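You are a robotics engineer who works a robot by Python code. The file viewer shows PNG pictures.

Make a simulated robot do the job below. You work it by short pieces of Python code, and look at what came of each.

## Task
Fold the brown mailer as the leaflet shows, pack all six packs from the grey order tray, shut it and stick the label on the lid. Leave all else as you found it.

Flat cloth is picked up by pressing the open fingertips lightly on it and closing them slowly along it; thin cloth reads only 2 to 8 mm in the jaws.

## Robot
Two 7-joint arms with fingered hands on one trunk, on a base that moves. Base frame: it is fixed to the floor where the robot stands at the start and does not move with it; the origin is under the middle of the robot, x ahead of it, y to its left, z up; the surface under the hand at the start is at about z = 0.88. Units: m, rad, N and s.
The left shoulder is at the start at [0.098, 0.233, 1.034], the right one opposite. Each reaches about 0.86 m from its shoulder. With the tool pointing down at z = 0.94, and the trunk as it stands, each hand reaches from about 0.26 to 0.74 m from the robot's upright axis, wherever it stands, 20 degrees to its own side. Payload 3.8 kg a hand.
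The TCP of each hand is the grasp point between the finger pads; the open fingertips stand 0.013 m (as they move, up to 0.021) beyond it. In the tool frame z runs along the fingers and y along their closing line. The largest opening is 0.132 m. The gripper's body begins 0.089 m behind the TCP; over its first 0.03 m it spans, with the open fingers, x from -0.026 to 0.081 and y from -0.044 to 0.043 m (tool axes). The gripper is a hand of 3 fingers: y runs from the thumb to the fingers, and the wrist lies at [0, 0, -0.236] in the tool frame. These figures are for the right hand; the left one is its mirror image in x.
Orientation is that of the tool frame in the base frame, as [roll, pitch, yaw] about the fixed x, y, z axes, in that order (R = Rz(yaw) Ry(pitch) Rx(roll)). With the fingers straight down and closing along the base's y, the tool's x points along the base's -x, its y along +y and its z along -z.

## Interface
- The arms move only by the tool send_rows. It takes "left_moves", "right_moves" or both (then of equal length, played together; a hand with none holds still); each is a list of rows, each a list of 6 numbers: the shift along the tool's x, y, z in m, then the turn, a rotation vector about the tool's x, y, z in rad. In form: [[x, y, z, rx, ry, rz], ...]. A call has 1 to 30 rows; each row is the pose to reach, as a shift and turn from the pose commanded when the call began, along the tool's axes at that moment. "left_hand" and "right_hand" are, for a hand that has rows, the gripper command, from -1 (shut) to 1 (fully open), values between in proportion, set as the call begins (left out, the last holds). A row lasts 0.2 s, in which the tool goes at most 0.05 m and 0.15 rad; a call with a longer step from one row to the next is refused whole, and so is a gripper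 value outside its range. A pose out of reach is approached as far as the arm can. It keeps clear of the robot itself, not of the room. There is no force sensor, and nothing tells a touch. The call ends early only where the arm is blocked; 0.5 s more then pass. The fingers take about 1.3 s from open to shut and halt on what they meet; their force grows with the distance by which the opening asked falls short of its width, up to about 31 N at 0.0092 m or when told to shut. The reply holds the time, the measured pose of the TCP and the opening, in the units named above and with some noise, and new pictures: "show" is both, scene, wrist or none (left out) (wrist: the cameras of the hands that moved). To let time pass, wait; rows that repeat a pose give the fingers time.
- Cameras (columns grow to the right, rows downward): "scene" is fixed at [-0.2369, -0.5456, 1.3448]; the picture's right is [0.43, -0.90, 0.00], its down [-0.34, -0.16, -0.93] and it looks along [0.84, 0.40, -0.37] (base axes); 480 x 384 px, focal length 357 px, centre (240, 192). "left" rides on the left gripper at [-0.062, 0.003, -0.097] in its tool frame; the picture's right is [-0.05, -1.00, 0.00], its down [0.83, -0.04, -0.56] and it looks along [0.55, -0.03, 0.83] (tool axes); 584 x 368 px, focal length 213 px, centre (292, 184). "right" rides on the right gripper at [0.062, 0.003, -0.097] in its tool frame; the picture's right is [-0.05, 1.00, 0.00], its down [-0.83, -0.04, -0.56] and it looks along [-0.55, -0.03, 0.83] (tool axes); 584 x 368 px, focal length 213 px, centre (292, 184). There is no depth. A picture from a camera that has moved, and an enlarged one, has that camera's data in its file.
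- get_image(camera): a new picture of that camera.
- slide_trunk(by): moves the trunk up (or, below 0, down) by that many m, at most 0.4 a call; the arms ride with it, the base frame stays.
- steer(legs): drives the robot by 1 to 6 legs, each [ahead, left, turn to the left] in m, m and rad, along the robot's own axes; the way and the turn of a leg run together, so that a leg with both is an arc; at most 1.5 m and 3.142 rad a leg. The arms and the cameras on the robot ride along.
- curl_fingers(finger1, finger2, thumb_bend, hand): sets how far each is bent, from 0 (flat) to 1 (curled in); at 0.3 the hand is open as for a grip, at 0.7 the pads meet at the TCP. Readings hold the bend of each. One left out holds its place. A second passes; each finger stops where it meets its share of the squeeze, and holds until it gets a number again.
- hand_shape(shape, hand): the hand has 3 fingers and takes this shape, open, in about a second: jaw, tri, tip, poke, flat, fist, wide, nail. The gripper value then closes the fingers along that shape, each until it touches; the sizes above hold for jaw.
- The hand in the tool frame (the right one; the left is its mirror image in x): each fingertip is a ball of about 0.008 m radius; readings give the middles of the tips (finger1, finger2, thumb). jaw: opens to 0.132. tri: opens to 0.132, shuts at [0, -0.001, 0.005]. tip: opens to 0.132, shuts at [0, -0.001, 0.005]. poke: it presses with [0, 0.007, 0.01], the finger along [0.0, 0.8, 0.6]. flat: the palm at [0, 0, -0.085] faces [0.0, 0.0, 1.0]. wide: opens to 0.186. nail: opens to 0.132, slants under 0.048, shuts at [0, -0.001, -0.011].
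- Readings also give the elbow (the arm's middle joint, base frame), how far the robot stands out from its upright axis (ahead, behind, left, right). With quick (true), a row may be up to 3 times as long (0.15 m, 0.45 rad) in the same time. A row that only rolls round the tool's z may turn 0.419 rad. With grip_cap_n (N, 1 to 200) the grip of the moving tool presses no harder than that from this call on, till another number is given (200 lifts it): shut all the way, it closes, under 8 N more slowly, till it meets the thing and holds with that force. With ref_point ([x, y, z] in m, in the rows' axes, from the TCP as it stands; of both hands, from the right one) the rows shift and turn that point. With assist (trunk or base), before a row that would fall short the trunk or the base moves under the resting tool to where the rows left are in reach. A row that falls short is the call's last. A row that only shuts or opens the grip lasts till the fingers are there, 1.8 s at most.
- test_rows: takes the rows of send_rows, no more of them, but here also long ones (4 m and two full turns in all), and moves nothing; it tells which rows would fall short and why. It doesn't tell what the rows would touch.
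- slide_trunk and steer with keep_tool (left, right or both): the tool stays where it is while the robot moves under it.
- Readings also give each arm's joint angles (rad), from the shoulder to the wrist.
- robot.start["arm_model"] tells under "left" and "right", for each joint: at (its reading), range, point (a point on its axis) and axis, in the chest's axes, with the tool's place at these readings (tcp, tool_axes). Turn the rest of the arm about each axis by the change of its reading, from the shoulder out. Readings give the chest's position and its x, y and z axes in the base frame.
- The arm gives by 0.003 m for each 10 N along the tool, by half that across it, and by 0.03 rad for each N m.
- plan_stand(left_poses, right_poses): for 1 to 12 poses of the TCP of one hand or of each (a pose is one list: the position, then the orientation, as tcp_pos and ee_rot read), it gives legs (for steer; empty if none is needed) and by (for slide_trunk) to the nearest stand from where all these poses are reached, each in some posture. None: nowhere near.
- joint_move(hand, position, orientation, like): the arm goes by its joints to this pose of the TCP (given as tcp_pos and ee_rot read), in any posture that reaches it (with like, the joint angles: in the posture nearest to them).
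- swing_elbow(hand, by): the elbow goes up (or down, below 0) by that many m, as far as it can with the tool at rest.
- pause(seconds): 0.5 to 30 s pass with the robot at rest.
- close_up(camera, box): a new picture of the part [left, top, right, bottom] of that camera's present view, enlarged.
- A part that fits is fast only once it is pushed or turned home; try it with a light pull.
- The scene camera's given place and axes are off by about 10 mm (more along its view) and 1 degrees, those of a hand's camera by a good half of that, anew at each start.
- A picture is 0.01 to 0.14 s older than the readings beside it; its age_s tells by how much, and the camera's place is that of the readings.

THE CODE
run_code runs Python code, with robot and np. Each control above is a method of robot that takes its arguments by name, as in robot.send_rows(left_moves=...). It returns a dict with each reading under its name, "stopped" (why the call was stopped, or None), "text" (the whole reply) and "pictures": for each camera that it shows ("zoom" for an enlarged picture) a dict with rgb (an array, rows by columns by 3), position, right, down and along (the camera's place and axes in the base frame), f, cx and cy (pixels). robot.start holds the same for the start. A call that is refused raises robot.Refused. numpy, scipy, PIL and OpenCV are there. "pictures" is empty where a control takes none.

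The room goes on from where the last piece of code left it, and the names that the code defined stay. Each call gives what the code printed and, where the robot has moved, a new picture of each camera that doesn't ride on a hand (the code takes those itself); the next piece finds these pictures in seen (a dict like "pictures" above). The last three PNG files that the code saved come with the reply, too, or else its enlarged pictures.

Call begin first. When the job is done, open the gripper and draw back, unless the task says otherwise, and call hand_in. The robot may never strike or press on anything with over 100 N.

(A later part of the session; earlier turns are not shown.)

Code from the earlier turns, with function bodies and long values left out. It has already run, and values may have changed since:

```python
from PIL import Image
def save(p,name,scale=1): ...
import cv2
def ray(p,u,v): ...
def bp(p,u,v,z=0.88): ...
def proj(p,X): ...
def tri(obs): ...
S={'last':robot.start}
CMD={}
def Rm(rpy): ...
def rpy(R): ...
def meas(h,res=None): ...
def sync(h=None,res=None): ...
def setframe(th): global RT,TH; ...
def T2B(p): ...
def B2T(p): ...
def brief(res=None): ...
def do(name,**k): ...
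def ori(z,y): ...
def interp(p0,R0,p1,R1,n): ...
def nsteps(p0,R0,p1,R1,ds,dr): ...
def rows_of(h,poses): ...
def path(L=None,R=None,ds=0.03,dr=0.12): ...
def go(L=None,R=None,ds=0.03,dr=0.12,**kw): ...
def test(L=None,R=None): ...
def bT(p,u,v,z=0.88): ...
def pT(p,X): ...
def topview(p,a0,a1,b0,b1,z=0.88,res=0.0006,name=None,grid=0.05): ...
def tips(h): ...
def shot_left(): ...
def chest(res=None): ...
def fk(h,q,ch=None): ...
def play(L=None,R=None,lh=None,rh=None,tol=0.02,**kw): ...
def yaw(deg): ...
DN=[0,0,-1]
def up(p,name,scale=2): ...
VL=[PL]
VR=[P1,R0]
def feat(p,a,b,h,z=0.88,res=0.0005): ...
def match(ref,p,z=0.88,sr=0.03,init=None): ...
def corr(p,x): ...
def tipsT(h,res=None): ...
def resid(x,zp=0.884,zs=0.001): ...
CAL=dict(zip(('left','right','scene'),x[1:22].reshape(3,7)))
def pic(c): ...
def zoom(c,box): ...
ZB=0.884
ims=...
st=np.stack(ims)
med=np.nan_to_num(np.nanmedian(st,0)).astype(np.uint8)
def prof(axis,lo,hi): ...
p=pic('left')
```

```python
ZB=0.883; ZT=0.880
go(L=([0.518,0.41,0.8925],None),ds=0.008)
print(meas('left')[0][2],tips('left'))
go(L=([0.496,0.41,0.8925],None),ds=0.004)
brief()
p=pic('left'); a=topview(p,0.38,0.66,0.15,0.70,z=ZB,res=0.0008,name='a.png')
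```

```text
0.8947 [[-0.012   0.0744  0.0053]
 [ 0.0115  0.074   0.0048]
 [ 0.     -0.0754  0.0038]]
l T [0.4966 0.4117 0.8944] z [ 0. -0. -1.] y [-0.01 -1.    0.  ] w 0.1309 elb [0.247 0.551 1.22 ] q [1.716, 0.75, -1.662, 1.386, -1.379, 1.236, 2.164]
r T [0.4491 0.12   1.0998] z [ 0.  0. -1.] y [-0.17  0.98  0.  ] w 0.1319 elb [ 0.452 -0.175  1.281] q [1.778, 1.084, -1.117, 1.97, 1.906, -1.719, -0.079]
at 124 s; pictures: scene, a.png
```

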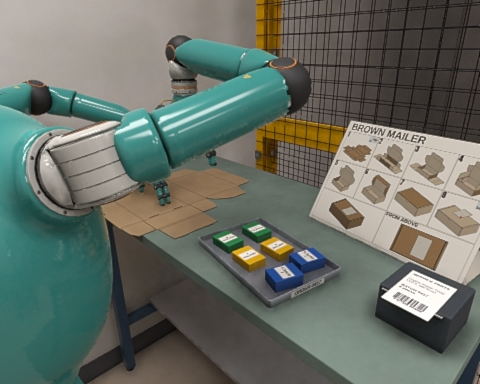

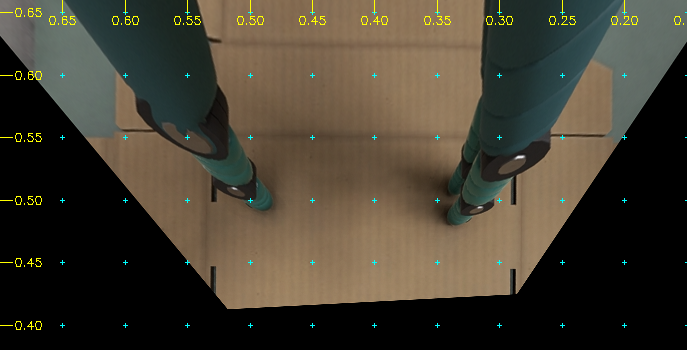

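```python
go(L=([0.474,0.41,0.8925],None),ds=0.008)
go(L=([0.474,0.41,0.93],None),ds=0.02)
go(L=([0.44,0.41,1.0],None),ds=0.03)
BOX={}
def locate(p,guess,z=None,sr=0.02,verbose=True):
    "find slots -> box centre and yaw (table frame)"
    z=z or ZB; ca,cb,ps=guess; res=0.0004; src=[];dst=[]
    for sa in (-1,1):
        for sb in (-1,1):
            u,v=sa*0.042,sb*0.1187
            a=ca+u*np.cos(ps)-v*np.sin(ps); b=cb+u*np.sin(ps)+v*np.cos(ps)
            h=0.024+sr
            uv=pT(p,[a,b,z])
            if not(8<uv[0]<p['rgb'].shape[1]-8 and 8<uv[1]<p['rgb'].shape[0]-8): continue
            im=topview(p,a-h,a+h,b-h,b+h,z=z,res=res,grid=0)[...,0].astype(np.float32)
            t=np.ones((110,40),np.float32); t[14:96,15:25]=0; t=cv2.GaussianBlur(t,(0,0),2)
            m=cv2.matchTemplate(im,t,cv2.TM_CCOEFF_NORMED); _,mx,_,(x,y)=cv2.minMaxLoc(m)
            if mx>0.7: src.append((u,v)); dst.append((a+h-(y+55)*res,b+h-(x+20)*res))
    src=np.array(src);dst=np.array(dst)
    if len(src)<2: print('few slots',src,dst); return None
    s=src-src.mean(0);d=dst-dst.mean(0); ps=np.arctan2((s[:,0]*d[:,1]-s[:,1]*d[:,0]).sum(),(s*d).sum())
    Rz=np.array([[np.cos(ps),-np.sin(ps)],[np.sin(ps),np.cos(ps)]]); c=dst.mean(0)-Rz@src.mean(0)
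    if verbose: print('box',c,np.degrees(ps).round(2),len(src),'res',np.abs(src@Rz.T+c-dst).max().round(4))
    return np.r_[c,ps]
p=pic('left'); BX=locate(p,[0.463,0.409,0]); a=topview(p,0.28,0.70,0.10,0.70,z=ZB,res=0.0008,name='a.png'); brief()
```

```text
box [0.4592 0.4065] -0.19 4 res 0.0004
l T [0.4382 0.4127 1.0007] z [ 0. -0. -1.] y [-0.01 -1.    0.  ] w 0.1308 elb [0.198 0.581 1.286] q [1.873, 0.976, -1.592, 1.698, -1.293, 1.372, 2.281]
r T [0.4492 0.1199 1.0999] z [ 0.  0. -1.] y [-0.17  0.98  0.  ] w 0.1319 elb [ 0.452 -0.175  1.281] q [1.778, 1.086, -1.117, 1.97, 1.906, -1.719, -0.079]
at 127 s; pictures: scene, a.png
```

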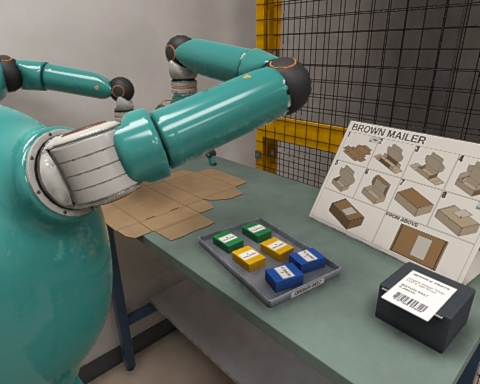

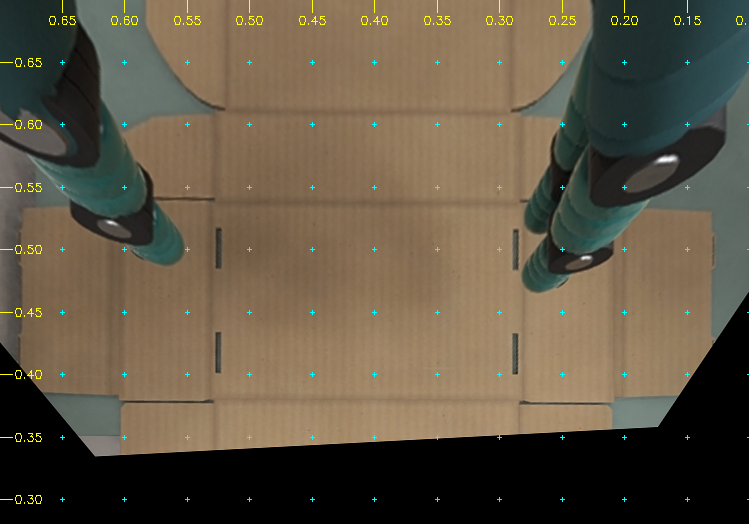

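```python
go(L=[([0.495,0.435,0.93],ori(DN,yaw(270)))],ds=0.03)
go(L=([0.495,0.435,0.8925],None),ds=0.008)
do('curl_fingers',finger1=0.7,finger2=0.7,thumb_bend=0.3,hand='right');do('pause',seconds=0.5)
do('curl_fingers',thumb_bend=1.0,hand='right');do('pause',seconds=1.5)
print(tips('right'),S['last']['right_bend'])
def hookR(dirdeg,phi):
    "fingers point along table direction dirdeg, tool leans by phi so that it points that way too"
    d=np.array(yaw(dirdeg)); ph=np.radians(phi)
    return ori(d*np.sin(ph)+np.array([0,0,-1])*np.cos(ph),-d)
def attip(tip,Rr,tl): return (np.array(tip,float)-B2T(Rr@np.array(tl)),Rr)
TL=np.array([0,0.008,0.005])
Rh=hookR(0,20)
W=[attip([0.33,0.22,1.02],hookR(-45,10),TL),attip([0.27,0.31,0.96],Rh,TL),attip([0.275,0.31,0.862],Rh,TL),attip([0.322,0.31,0.865],Rh,TL),attip([0.37,0.31,0.94],Rh,TL),attip([0.415,0.31,0.93],Rh,TL)]
print(test(R=W))
```

```text
[[ 0.0125  0.012   0.0067]
 [-0.0124  0.0127  0.0069]
 [-0.0003  0.0207 -0.0209]] [0.67, 0.67, 0.96]
every row is in reach
right fingertips at the last pose, as now bent (base frame): [[0.489, 0.142, 0.927], [0.497, 0.164, 0.926], [0.477, 0.159, 0.95]]
at 135 s; pictures: scene
```

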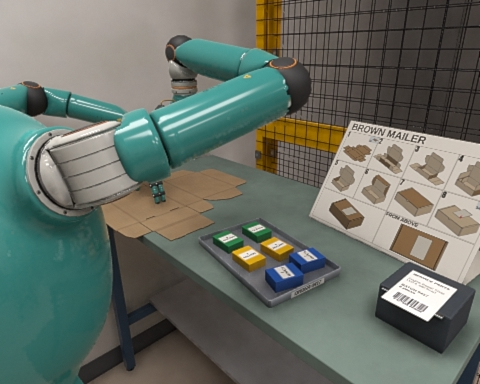

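```python
do('curl_fingers',thumb_bend=0.0,hand='right');do('pause',seconds=2)
do('curl_fingers',finger1=0.7,finger2=0.7,thumb_bend=0.0,hand='right');do('pause',seconds=1)
print(tips('right'),S['last']['right_bend'])
Rh=hookR(0,28)
W=[attip([0.33,0.22,1.02],hookR(-45,14),TL),attip([0.275,0.31,0.96],Rh,TL),attip([0.28,0.31,0.864],Rh,TL),attip([0.322,0.31,0.865],Rh,TL)]
print(test(R=W))
go(R=W[:2],ds=0.04); brief()
```

```text
[[ 0.0121  0.0078  0.0046]
 [-0.0123  0.0098  0.006 ]
 [ 0.0007 -0.099  -0.0114]] [0.7, 0.69, 0.31]
every row is in reach
right fingertips at the last pose, as now bent (base frame): [[0.405, 0.172, 0.865], [0.413, 0.195, 0.863], [0.491, 0.154, 0.929]]
l T [0.4958 0.4375 0.8954] z [-0. -0. -1.] y [-0. -1.  0.] w 0.1309 elb [0.237 0.559 1.218] q [1.691, 0.796, -1.639, 1.379, -1.388, 1.251, 2.112]
r T [0.2803 0.3105 0.9685] z [ 0.47  0.   -0.88] y [-0.88 -0.   -0.47] w 0.0947 elb [0.386 0.12  1.263] q [2.023, 0.134, -1.475, 1.932, 1.422, -1.663, -0.586]
at 143 s; pictures: scene
```

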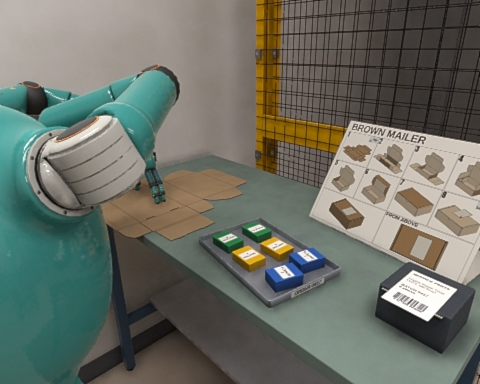

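```python
go(R=W[2:],ds=0.025)
ah=BX[0]-0.079; ZH=0.8825
def arcF(th,r=0.058,b=0.31):
    t=np.radians(th); return [ah-r*np.cos(t)-0.0095*np.sin(t),b,ZH+r*np.sin(t)-0.0095*np.cos(t)]
a=pic('right')
go(R=[attip(arcF(t),Rh,TL) for t in range(0,61,6)],ds=0.02); brief()
b=pic('right')
def show(ps,name='a.png',scale=1.5,flip=None):
    ims=[]
    for p in ps:
        im=np.asarray(p['rgb']).astype(np.uint8)
        dz=p['down'][2]
        rz=p['right'][2]
        if abs(rz)>abs(dz)+0.2: im=np.rot90(im,1 if rz>0 else -1)
        elif dz>0: im=im[::-1,::-1]
        ims.append(cv2.resize(np.ascontiguousarray(im),None,fx=scale,fy=scale,interpolation=cv2.INTER_CUBIC))
    H=max(i.shape[0] for i in ims)
    Image.fromarray(np.hstack([np.pad(i,((0,H-i.shape[0]),(0,4),(0,0))) for i in ims])).save(name)
show([a,b])
```

```text
dev right [-0.0042 -0.0022 -0.0011] 0.006
l T [0.4978 0.4352 0.9024] z [ 0.01 -0.01 -1.  ] y [ 0.01 -1.    0.01] w 0.1316 elb [0.24  0.561 1.222] q [1.702, 0.798, -1.632, 1.372, -1.381, 1.258, 2.121]
r T [0.3434 0.3078 0.935 ] z [ 0.46  0.   -0.89] y [-0.89 -0.   -0.46] w 0.0891 elb [0.41  0.093 1.253] q [1.96, 0.237, -1.599, 1.887, 1.33, -1.541, -0.716]
at 147 s; pictures: scene, a.png
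```

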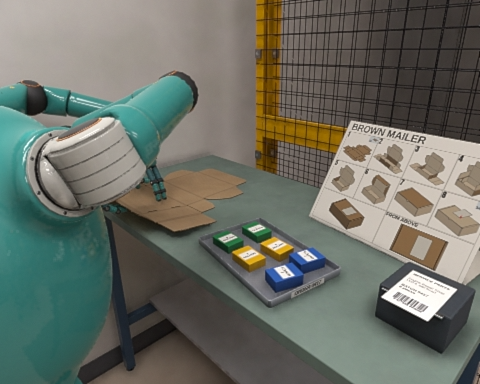

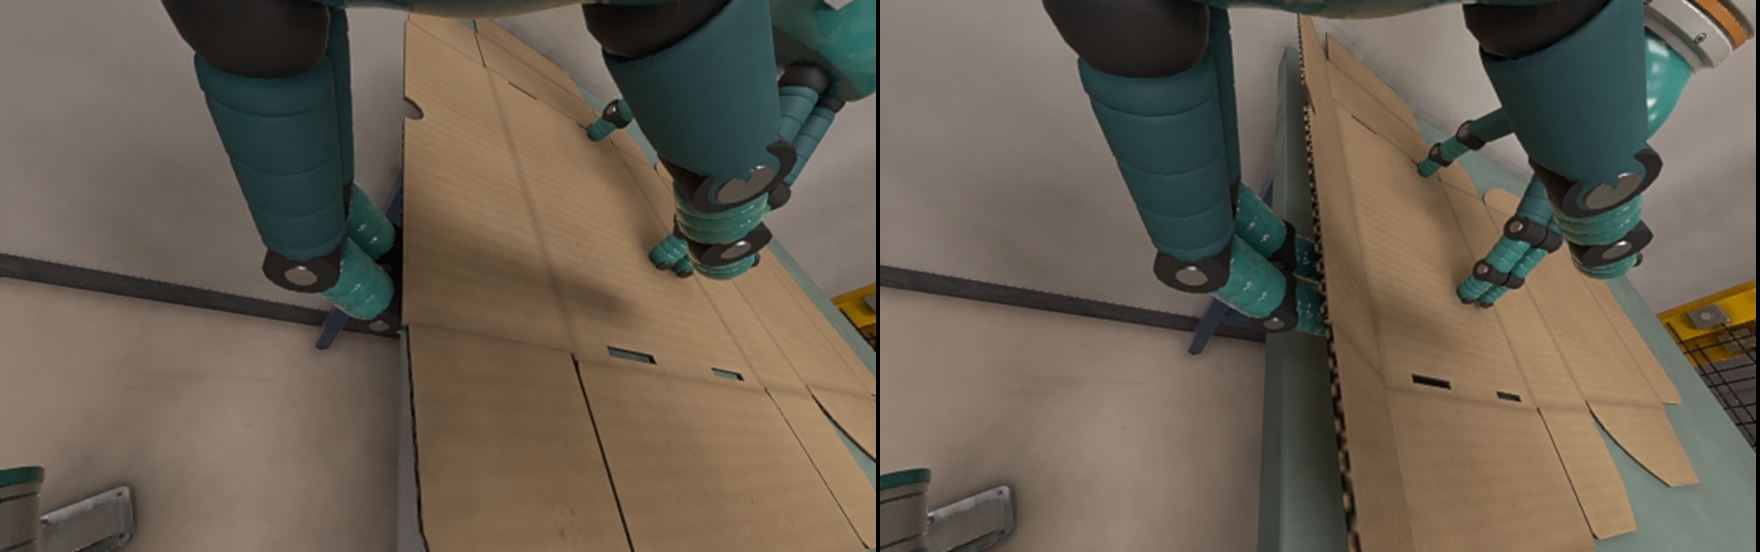

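```python
print(tips('right'))
for t in (48,36,24,12,0):
    go(R=attip(arcF(t),Rh,TL),ds=0.02); print(t,B2T(meas('right')[0]-CMD['right'][0]),B2T(meas('left')[0]-CMD['left'][0]),tips('right')[0])
b=pic('right'); show([b])
```

```text
[[ 0.0117  0.0024  0.0031]
 [-0.0123  0.0029  0.0033]
 [-0.0006 -0.1001 -0.0111]]
48 [ 0.0008 -0.0007  0.0005] [0.0027 0.0011 0.0087] [0.0118 0.0001 0.0007]
36 [ 0.0019 -0.0014  0.    ] [0.0007 0.0009 0.0032] [0.0119 0.023  0.0098]
24 [ 0.0013  0.0005 -0.0004] [0.0017 0.0011 0.0026] [0.0117 0.0219 0.0099]
12 [ 0.0015 -0.0005 -0.0002] [0.0016 0.001  0.0026] [0.0114 0.0238 0.0102]
0 [0.002  0.0004 0.0004] [0.0016 0.0011 0.0026] [0.0114 0.0238 0.0102]
at 152 s; pictures: scene, a.png
```

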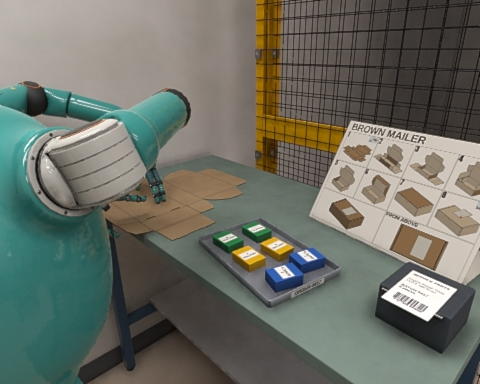

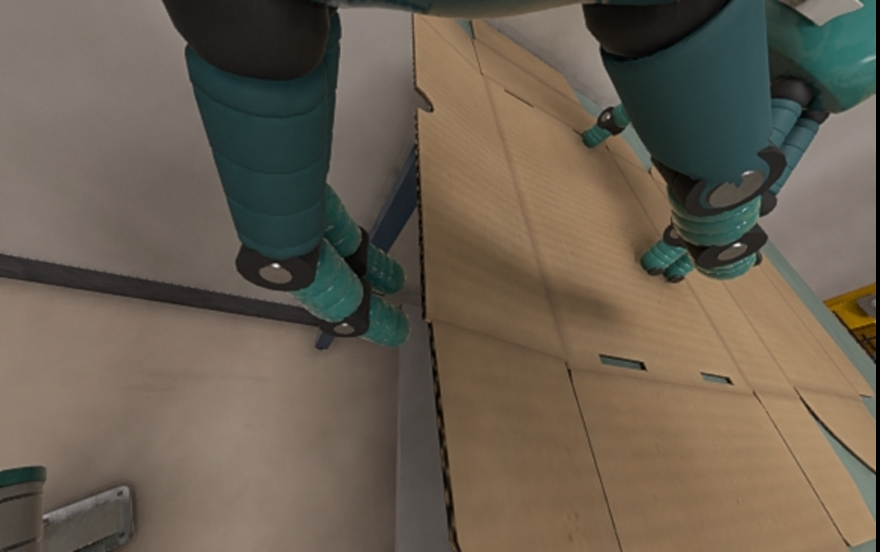

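```python
go(R=attip([0.28,0.31,0.875],Rh,TL),ds=0.02)
do('hand_shape',shape='jaw',hand='right'); play(R=[CMD['right']]*5,rh=0.0); print(tips('right'))
go(L=[([0.495,0.435,0.915],None),([0.445,0.435,0.915],None),([0.445,0.435,0.8915],None)],ds=0.015)
ANG=dict(F=15,B=0,FL=0,FR=0,BL=0,BR=0,L=0,R=0,L2=0,R2=0,L3=0,R3=0,lid=0,DL=0,DR=0,T=0)
def child(fr,origin,d,ang):
    "fr=(o,ex,ey,n); hinge at origin (2d), d = outward 2d direction; returns frame with ex outward, ey along the hinge"
    o,ex,ey,n=fr; O=o+ex*origin[0]+ey*origin[1]; D=ex*d[0]+ey*d[1]; t=np.radians(ang)
    Hh=np.cross(n,D); return (O,D*np.cos(t)+n*np.sin(t),Hh,n*np.cos(t)-D*np.sin(t))
def frames(bx=None,A=None):
    bx=BX if bx is None else bx; A={**ANG,**(A or {})}
    c,s=np.cos(bx[2]),np.sin(bx[2]); f={}
    f['base']=(np.array([bx[0],bx[1],ZB-0.0015]),np.array([c,s,0]),np.array([-s,c,0]),np.array([0,0,1.]))
    f['F']=child(f['base'],(-0.079,0),(-1,0),A['F']); f['B']=child(f['base'],(0.079,0),(1,0),A['B'])
    f['FR']=child(f['F'],(0,0.1215),(0,1),A['FR']); f['FL']=child(f['F'],(0,-0.1215),(0,-1),A['FL'])
    f['BL']=child(f['B'],(0,0.1215),(0,1),A['BL']); f['BR']=child(f['B'],(0,-0.1215),(0,-1),A['BR'])
    f['lid']=child(f['B'],(0.072,0),(1,0),A['lid']); f['T']=child(f['lid'],(0.153,0),(1,0),A['T'])
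    f['DL']=child(f['lid'],(0,0.1138),(0,1),A['DL']); f['DR']=child(f['lid'],(0,-0.1138),(0,-1),A['DR'])
    for k,sg in (('L',1),('R',-1)):
        f[k]=child(f['base'],(0,0.125*sg),(0,sg),A[k]); f[k+'2']=child(f[k],(0.072,0),(1,0),A[k+'2']); f[k+'3']=child(f[k+'2'],(0.007,0),(1,0),A[k+'3'])
    return f
def rect(l,w): return [(0,-w),(l,-w),(l,w),(0,w)]
ear=[(0,0.004),(0.075,0.004),(0.075,0.054),(0.052,0.066),(0,0.069)]
dust=[(0,0.002),(0.025,0.014),(0.045,0.036),(0.064,0.068),(0.064,0.123),(0,0.145)]
fl=lambda P:[(x,-y) for x,y in P]
inner=[(0,-0.0765),(0.071,-0.074),(0.071,0.074),(0,0.0765)]
POLY=dict(base=[(-0.079,-0.125),(0.079,-0.125),(0.079,0.125),(-0.079,0.125)],F=rect(0.073,0.1215),B=rect(0.072,0.1215),FR=fl(ear),BL=fl(ear),FL=ear,BR=ear,lid=rect(0.153,0.1138),T=[(0,-0.109),(0.055,-0.109),(0.067,-0.095),(0.067,0.095),(0.055,0.109),(0,0.109)],DL=fl(dust),DR=dust,L=rect(0.072,0.08),R=rect(0.072,0.08),L2=rect(0.007,0.078),R2=rect(0.007,0.078),L3=inner,R3=inner)
def pt(k,x,y,n=0,A=None,bx=None):
    o,ex,ey,nn=frames(bx,A)[k]; return o+ex*x+ey*y+nn*n
def overlay(p,A=None,scale=2,keys=None,bx=None,pts=None):
    im=cv2.resize(np.ascontiguousarray(p['rgb']).astype(np.uint8),None,fx=scale,fy=scale,interpolation=cv2.INTER_CUBIC)
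    f=frames(bx,A); ls=[]
    for k,P in POLY.items():
        if keys and k not in keys: continue
        o,ex,ey,nn=f[k]; X=[o+ex*x+ey*y for x,y in P]; ls+=list(zip(X,X[1:]+X[:1]))
    o,ex,ey,nn=f['base']
    for sa in (-1,1):
        for sb in (-1,1): ls.append((o+ex*sa*0.0255+ey*sb*0.1187,o+ex*sa*0.0585+ey*sb*0.1187))
    for a,b in ls:
        n=max(2,int(np.linalg.norm(b-a)/0.004)); X=a+(b-a)*np.linspace(0,1,n)[:,None]
        ok=(X@RT.T-p['position'])@p['along']>0.02
        for u,v in pT(p,X[ok])*scale:
            if abs(u)<5000 and abs(v)<5000: cv2.circle(im,(int(u),int(v)),1,(0,255,255),-1)
    for X in (pts if pts is not None else []):
        u,v=pT(p,X)*scale; cv2.drawMarker(im,(int(u),int(v)),(255,0,0),cv2.MARKER_CROSS,10,1)
    q=dict(p); q['rgb']=im; return q
def look(cams=('left','right'),name='a.png',scale=1.6,**k):
    ps=[pic(c) for c in cams]; S['pics']=dict(zip(cams,ps)); show([overlay(p,scale=scale,**k) for p in ps],name,1)
look(('right',),scale=2)
```

```text
[[ 0.0117  0.0416  0.0052]
 [-0.0118  0.0414  0.0041]
 [-0.0001 -0.0431  0.0043]]
at 159 s; pictures: scene, a.png
```

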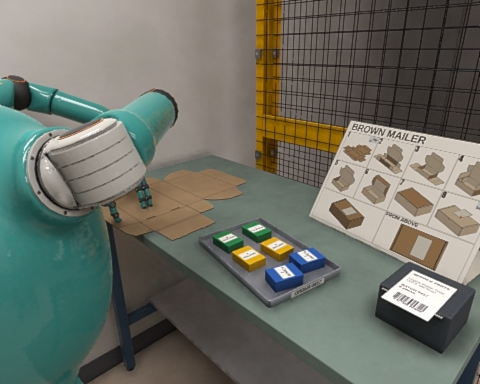

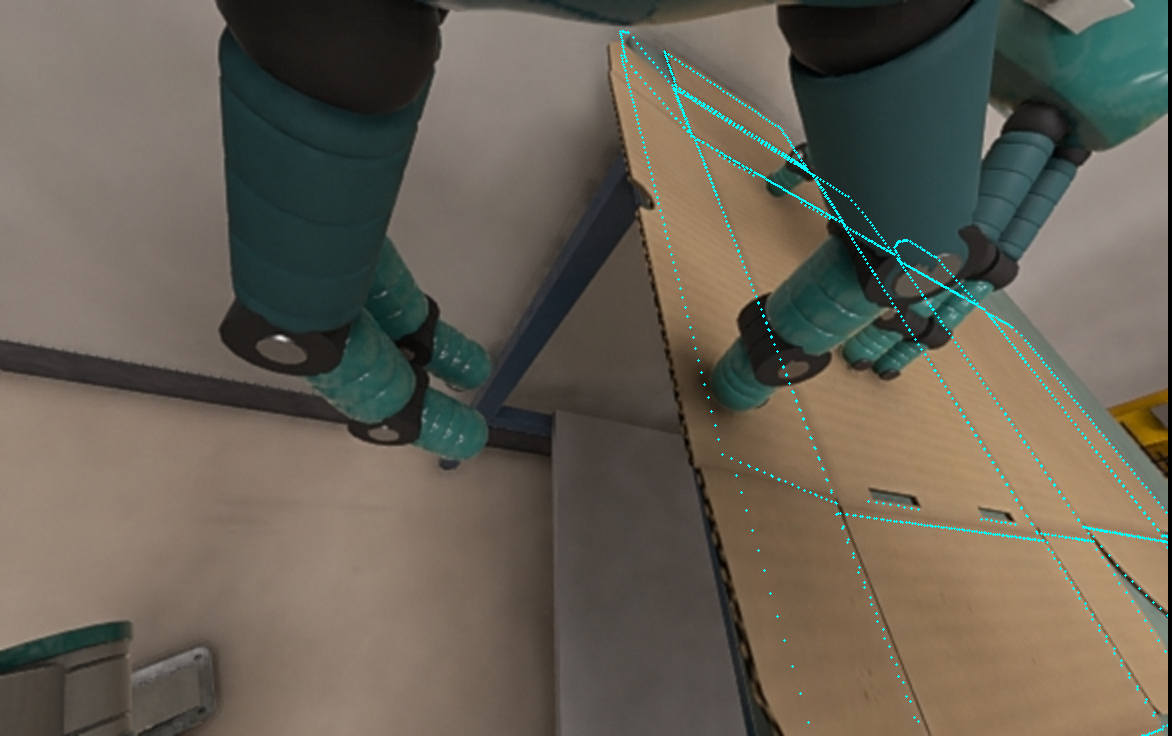

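```python
TL=np.array([0,0.0415,0.005])
def devs(): return 'dL',B2T(meas('left')[0]-CMD['left'][0]),'dR',B2T(meas('right')[0]-CMD['right'][0])
go(R=[attip([0.29,0.31,0.872],Rh,TL),attip(arcF(0),Rh,TL)],ds=0.02)
for t0 in (0,30,60):
    go(R=[attip(arcF(t),Rh,TL) for t in range(t0+6,t0+31,6)],ds=0.02); print(t0+30,*devs(),tips('right')[0])
ANG['F']=90
look(('right',),scale=2)
```

```text
30 dL [ 0.0005 -0.0002  0.0051] dR [ 0.0017  0.0001 -0.0009] [0.0123 0.0411 0.005 ]
60 dL [ 0.0025 -0.0008  0.0073] dR [ 0.0009 -0.0018 -0.0017] [0.0118 0.044  0.0047]
90 dL [0.0016 0.001  0.0035] dR [0.0024 0.0001 0.0007] [0.0125 0.0381 0.0057]
at 165 s; pictures: scene, a.png
```

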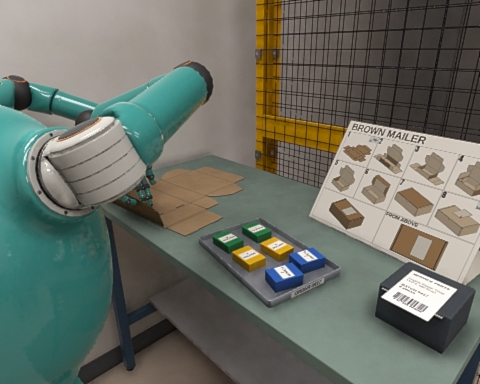

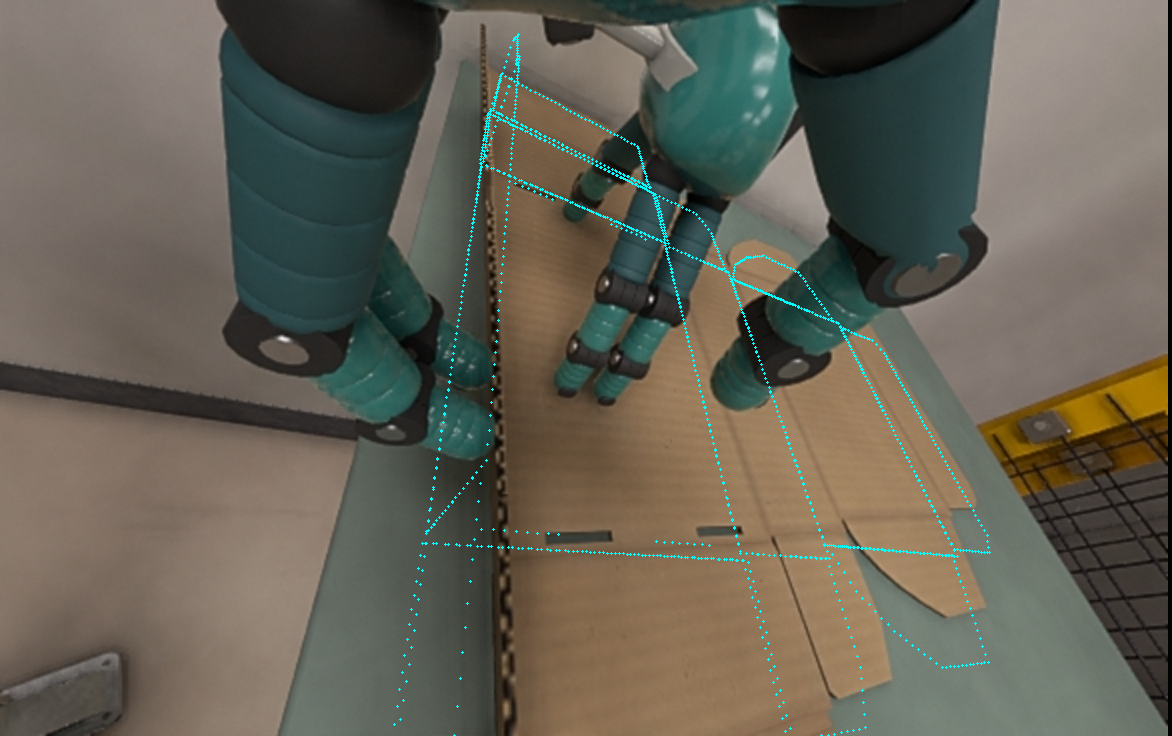

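```python
go(R=[attip([0.33,0.31,0.935],Rh,TL),attip([0.30,0.31,0.94],Rh,TL),attip([0.30,0.29,1.03],Rh,TL)],ds=0.015)
go(L=[([0.445,0.435,0.93],None),([0.44,0.43,1.02],None)],ds=0.02)
p=pic('left'); BX=locate(p,[0.475,0.40,0.08]); ANG['F']=45
look()
```

```text
box [0.4732 0.4094] 5.66 3 res 0.0008
at 170 s; pictures: scene, a.png
```

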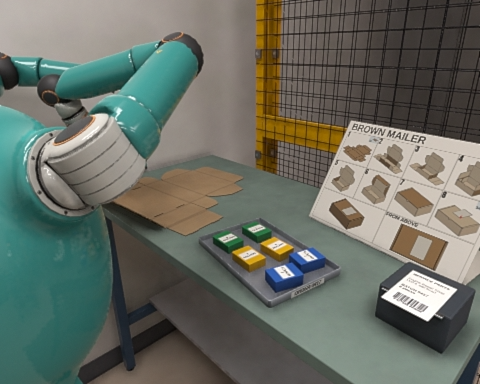

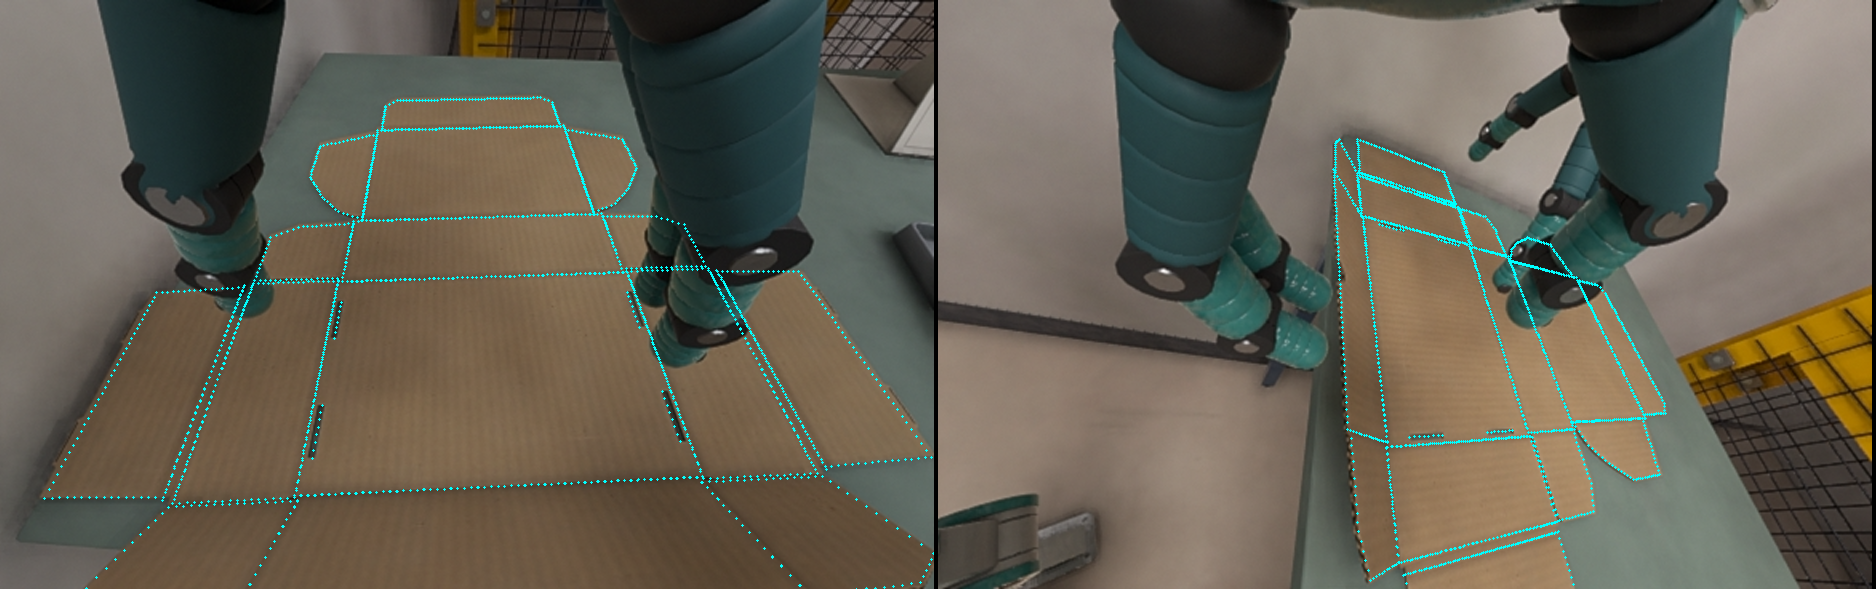

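```python
do('hand_shape',shape='flat',hand='right'); do('pause',seconds=2); print(tips('right'),S['last']['right_bend'])
play(R=[CMD['right']]*5); print(tips('right'))
ANG['F']=44
def bxp(u,v,z):
    c,s=np.cos(BX[2]),np.sin(BX[2]); return np.array([BX[0]+u*c-v*s,BX[1]+u*s+v*c,z])
def bdeg(): return np.degrees(BX[2])
go(L=[(bxp(0.02,0.025,0.93),ori(DN,yaw(270+bdeg())))],ds=0.03)
go(L=(bxp(0.02,0.025,0.8875),None),ds=0.008); print(*devs(),tips('left'))
look(('right',),scale=1.6)
```

```text
[[ 0.0113  0.0257  0.0157]
 [-0.0126  0.0253  0.0156]
 [ 0.      0.0238  0.0007]] [0.55, 0.55, 0.16]
[[ 0.0113  0.0257  0.0157]
 [-0.0126  0.0253  0.0156]
 [ 0.      0.0238  0.0007]]
dev left [-0.0002  0.0025  0.0064] 0.004
dL [-0.0002  0.0025  0.0064] dR [ 0.      0.0011 -0.0017] [[-0.0119  0.0742  0.0053]
 [ 0.0121  0.0744  0.0045]
 [ 0.0005 -0.0759  0.0036]]
at 177 s; pictures: scene, a.png
```

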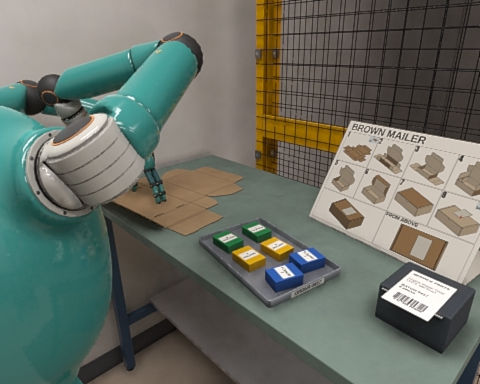

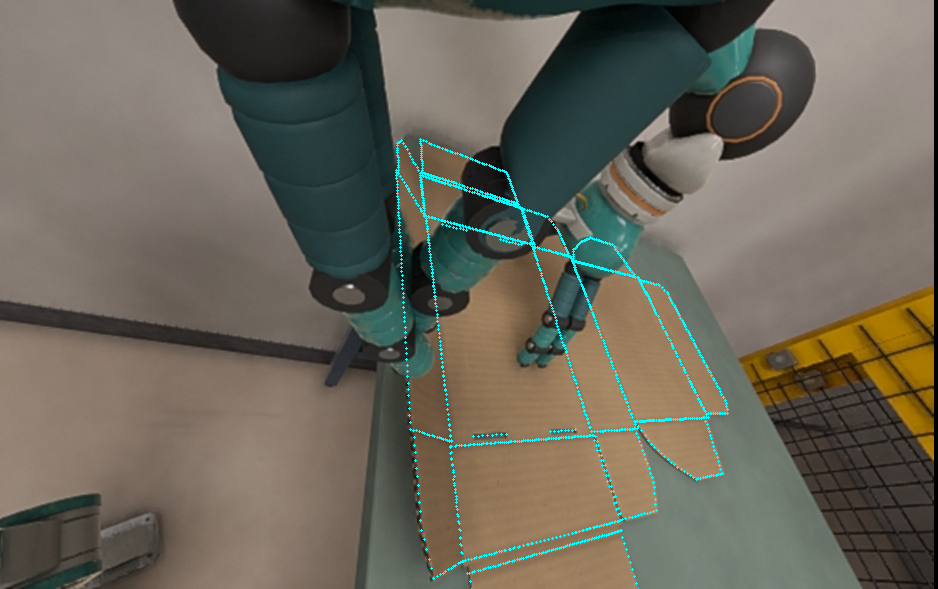

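```python
TLF=np.array([0,0.0255,0.0157])
def arcF(th,r=0.058,v=-0.03,off=0.0095):
    return pt('F',r,-v,-off,A={'F':th})
Rp=hookR(bdeg(),40)
W=[attip(arcF(40)+[-0.035,0,0.05],Rp,TLF),attip(arcF(40)+[-0.03,0,0.0],Rp,TLF)]+[attip(arcF(t),Rp,TLF) for t in (44,80,125)]
print(test(R=W))
go(R=W[:2],ds=0.03)
for t0,t1 in ((44,76),(76,100)):
    go(R=[attip(arcF(t),Rp,TLF) for t in range(t0,t1+1,4)],ds=0.02); print(t1,*devs(),tips('right')[0])
ANG['F']=100
look()
```

```text
every row is in reach
right fingertips at the last pose, as now bent (base frame): [[0.523, 0.198, 0.934], [0.529, 0.221, 0.934], [0.519, 0.211, 0.947]]
76 dL [0.0015 0.002  0.0073] dR [-0.0005 -0.0006  0.    ] [0.0127 0.0269 0.0156]
100 dL [0.0014 0.0004 0.007 ] dR [-0.001  -0.0015 -0.0025] [0.0127 0.0269 0.0156]
at 183 s; pictures: scene, a.png
```

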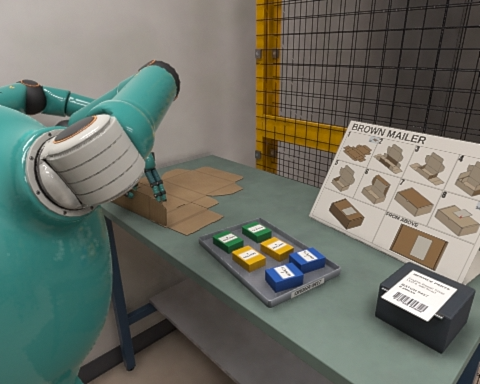

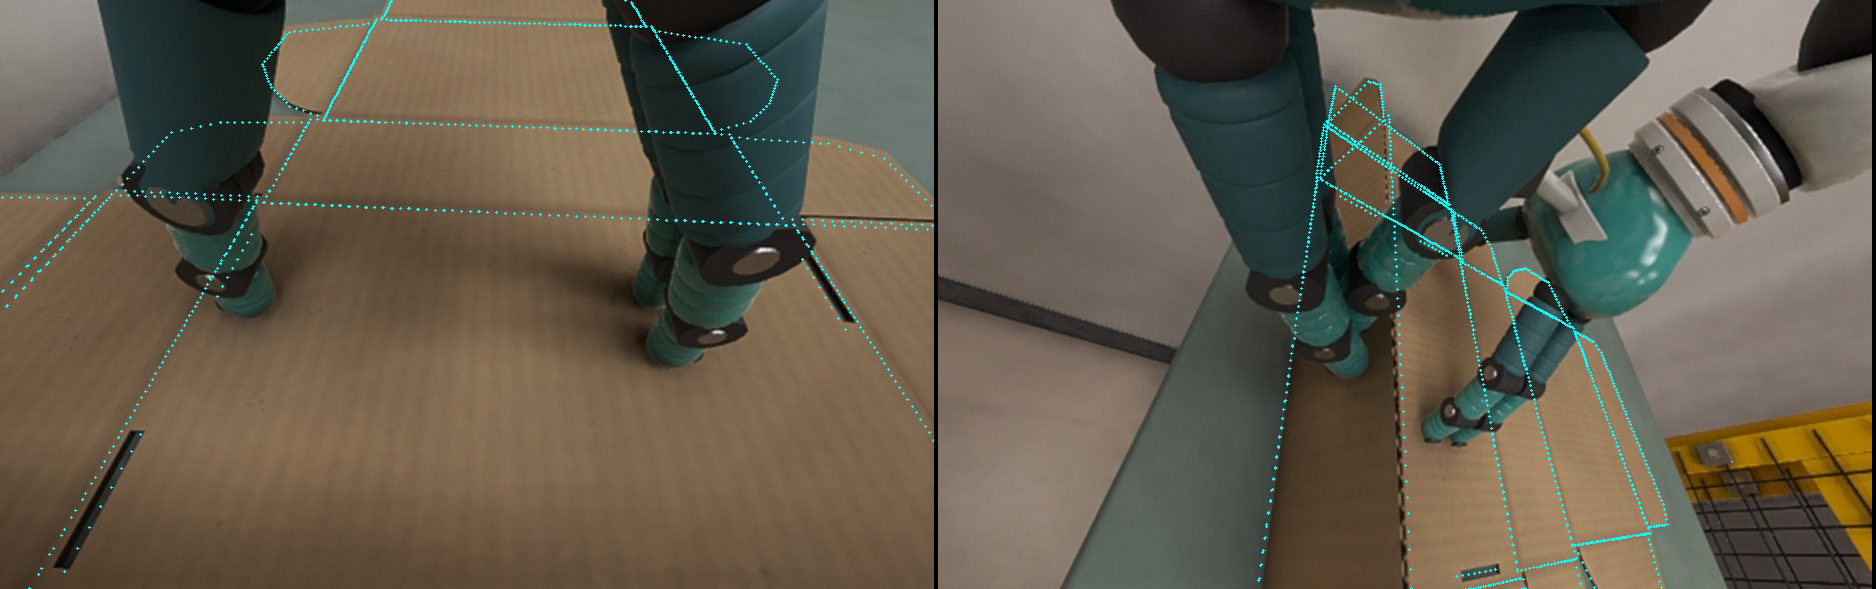

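```python
go(R=[attip(arcF(t),Rp,TLF) for t in range(100,125,4)],ds=0.02); print(*devs(),tips('right')[0])
do('pause',seconds=1)
pa=pic('right')
go(R=[attip(arcF(t),Rp,TLF) for t in range(120,74,-6)],ds=0.02)
pb=pic('right')
def scan(p,key,seg,rng,akey=None,bx=None):
    "angle at which the model edge seg of panel key lies on the strongest picture edge"
    g=cv2.GaussianBlur(np.asarray(p['rgb']).astype(np.float32),(0,0),0.8); out=[]
    for a in rng:
        A={akey or key:a}; P0=pt(key,*seg[0],A=A,bx=bx);P1=pt(key,*seg[1],A=A,bx=bx)
        uv=pT(p,P0+(P1-P0)*np.linspace(0,1,60)[:,None])-0.5
        ok=(uv[:,0]>2)&(uv[:,0]<g.shape[1]-3)&(uv[:,1]>2)&(uv[:,1]<g.shape[0]-3)
        if ok.sum()<5: out.append(np.nan); continue
        v=cv2.remap(g[...,0],uv[ok,0][None].astype(np.float32),uv[ok,1][None].astype(np.float32),cv2.INTER_LINEAR)
        out.append(np.median(v))
    return np.array(out)
for p,rng in ((pa,np.arange(110,135,1.)),(pb,np.arange(78,103,1.))):
    print(np.c_[rng,scan(p,'F',[(0.073,0.02),(0.073,0.12)],rng)].round().astype(int).T)
show([overlay(pa,{'F':122},1.6),overlay(pb,{'F':90},1.6)],scale=1)
```

```text
dL [0.0015 0.0004 0.0069] dR [-0.0006 -0.0004  0.001 ] [0.0127 0.0269 0.0156]
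[[110 111 112 113 114 115 116 117 118 119 120 121 122 123 124 125 126 127 128 129 130 131 132 133 134]
 [ 99 101 102 102 102 101 102 102 102 103 104 105 105 100  94  93  96 102 111 122 130 132 132 132 132]]
[[ 78  79  80  81  82  83  84  85  86  87  88  89  90  91  92  93  94  95  96  97  98  99 100 101 102]
 [ 58  53  52  53  53  55  63  68 105 141 145 145 146 146 145 145 147 146 146 146 145 142 140 137 134]]
at 188 s; pictures: scene, a.png
```

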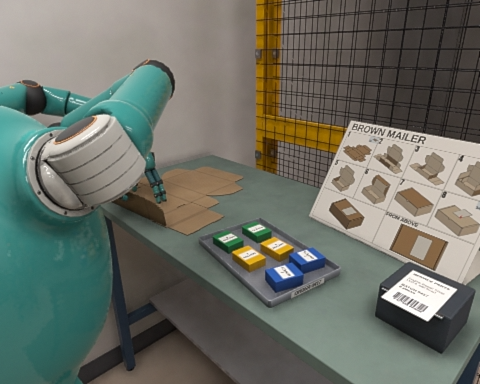

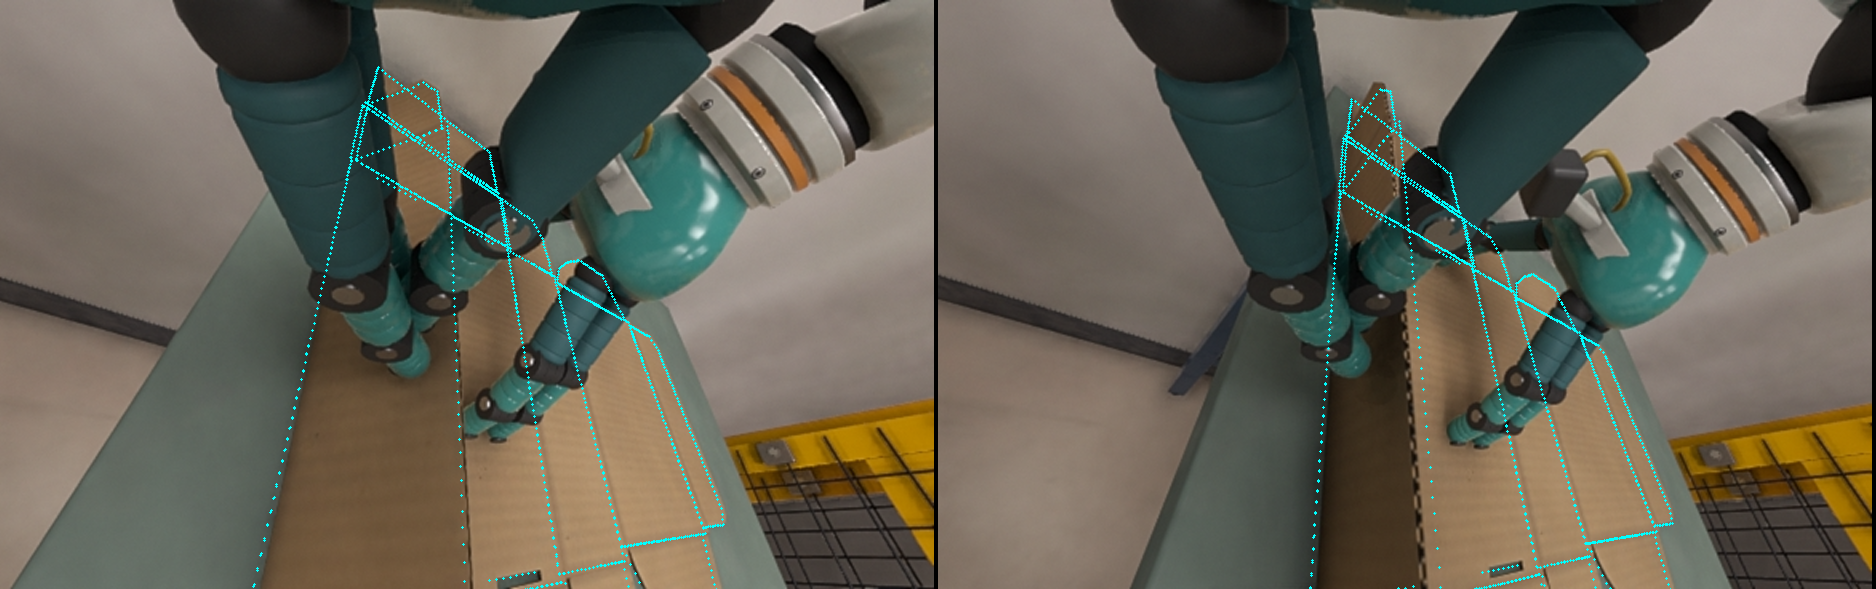

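```python
go(R=[attip(arcF(t),Rp,TLF) for t in list(range(84,130,6))+[130.5]],ds=0.02); print(*devs())
do('pause',seconds=1)
go(R=[attip(arcF(t),Rp,TLF) for t in range(124,74,-6)],ds=0.02)
pb=pic('right'); rng=np.arange(80,100,1.)
print(np.c_[rng,scan(pb,'F',[(0.073,0.02),(0.073,0.12)],rng)].round().astype(int).T)
go(R=attip(arcF(76)+[-0.02,-0.03,0.08],Rp,TLF),ds=0.03)
go(L=[(bxp(0.02,0.025,0.93),None),(bxp(0.0,0.02,1.02),None)],ds=0.02)
BX=locate(pic('left'),BX); ANG['F']=90; look()
```

```text
dL [0.0013 0.0007 0.0067] dR [-0.0021  0.0008  0.0003]
[[ 80  81  82  83  84  85  86  87  88  89  90  91  92  93  94  95  96  97  98  99]
 [ 73  73  73  73  73  73  72  73  73  73  74  75  78  76  79 102 131 135 133 131]]
box [0.4754 0.4088] 6.34 2 res 0.0003
at 197 s; pictures: scene, a.png
```

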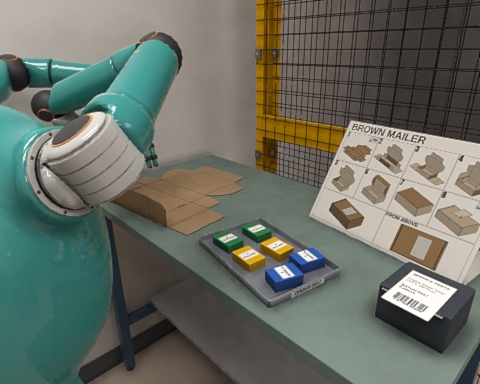

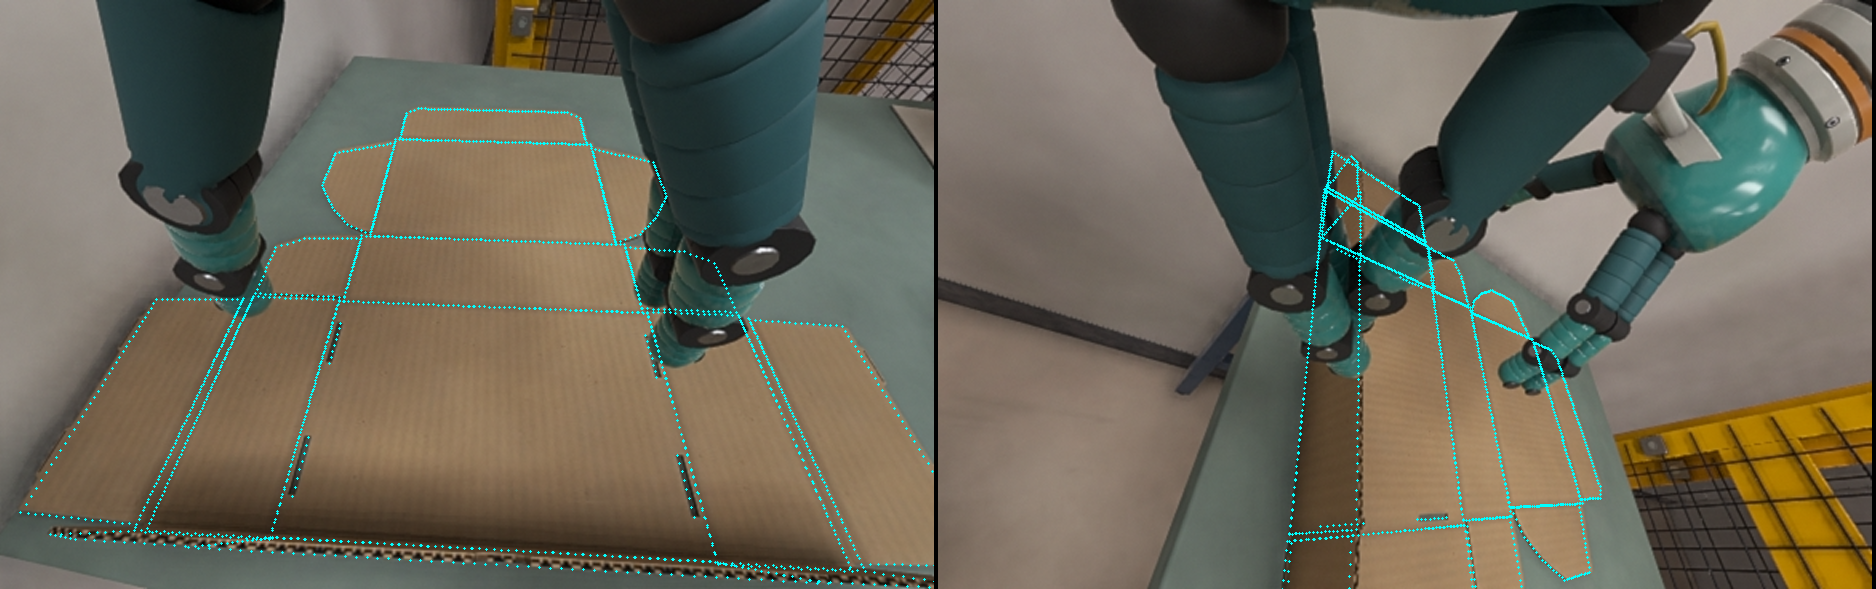

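```python
ANG['F']=91
go(R=[([0.40,0.18,1.06],hookR(-30,20)),([0.47,0.03,1.08],ori(DN,yaw(90)))],ds=0.04)
do('hand_shape',shape='wide',hand='right')
TA=pic('right')
go(R=([0.50,-0.12,1.08],ori(DN,yaw(90))),ds=0.04); TB=pic('right')
a=topview(TA,0.36,0.90,-0.35,0.2,z=0.90,res=0.0006);b=topview(TB,0.36,0.90,-0.35,0.2,z=0.90,res=0.0006)
Image.fromarray(np.hstack([a,b])).save('a.png'); print(B2T(TA['position']),B2T(TB['position']))
```

```text
[0.4049 0.0373 1.1831] [ 0.4334 -0.1141  1.1807]
at 204 s; pictures: scene, a.png
```

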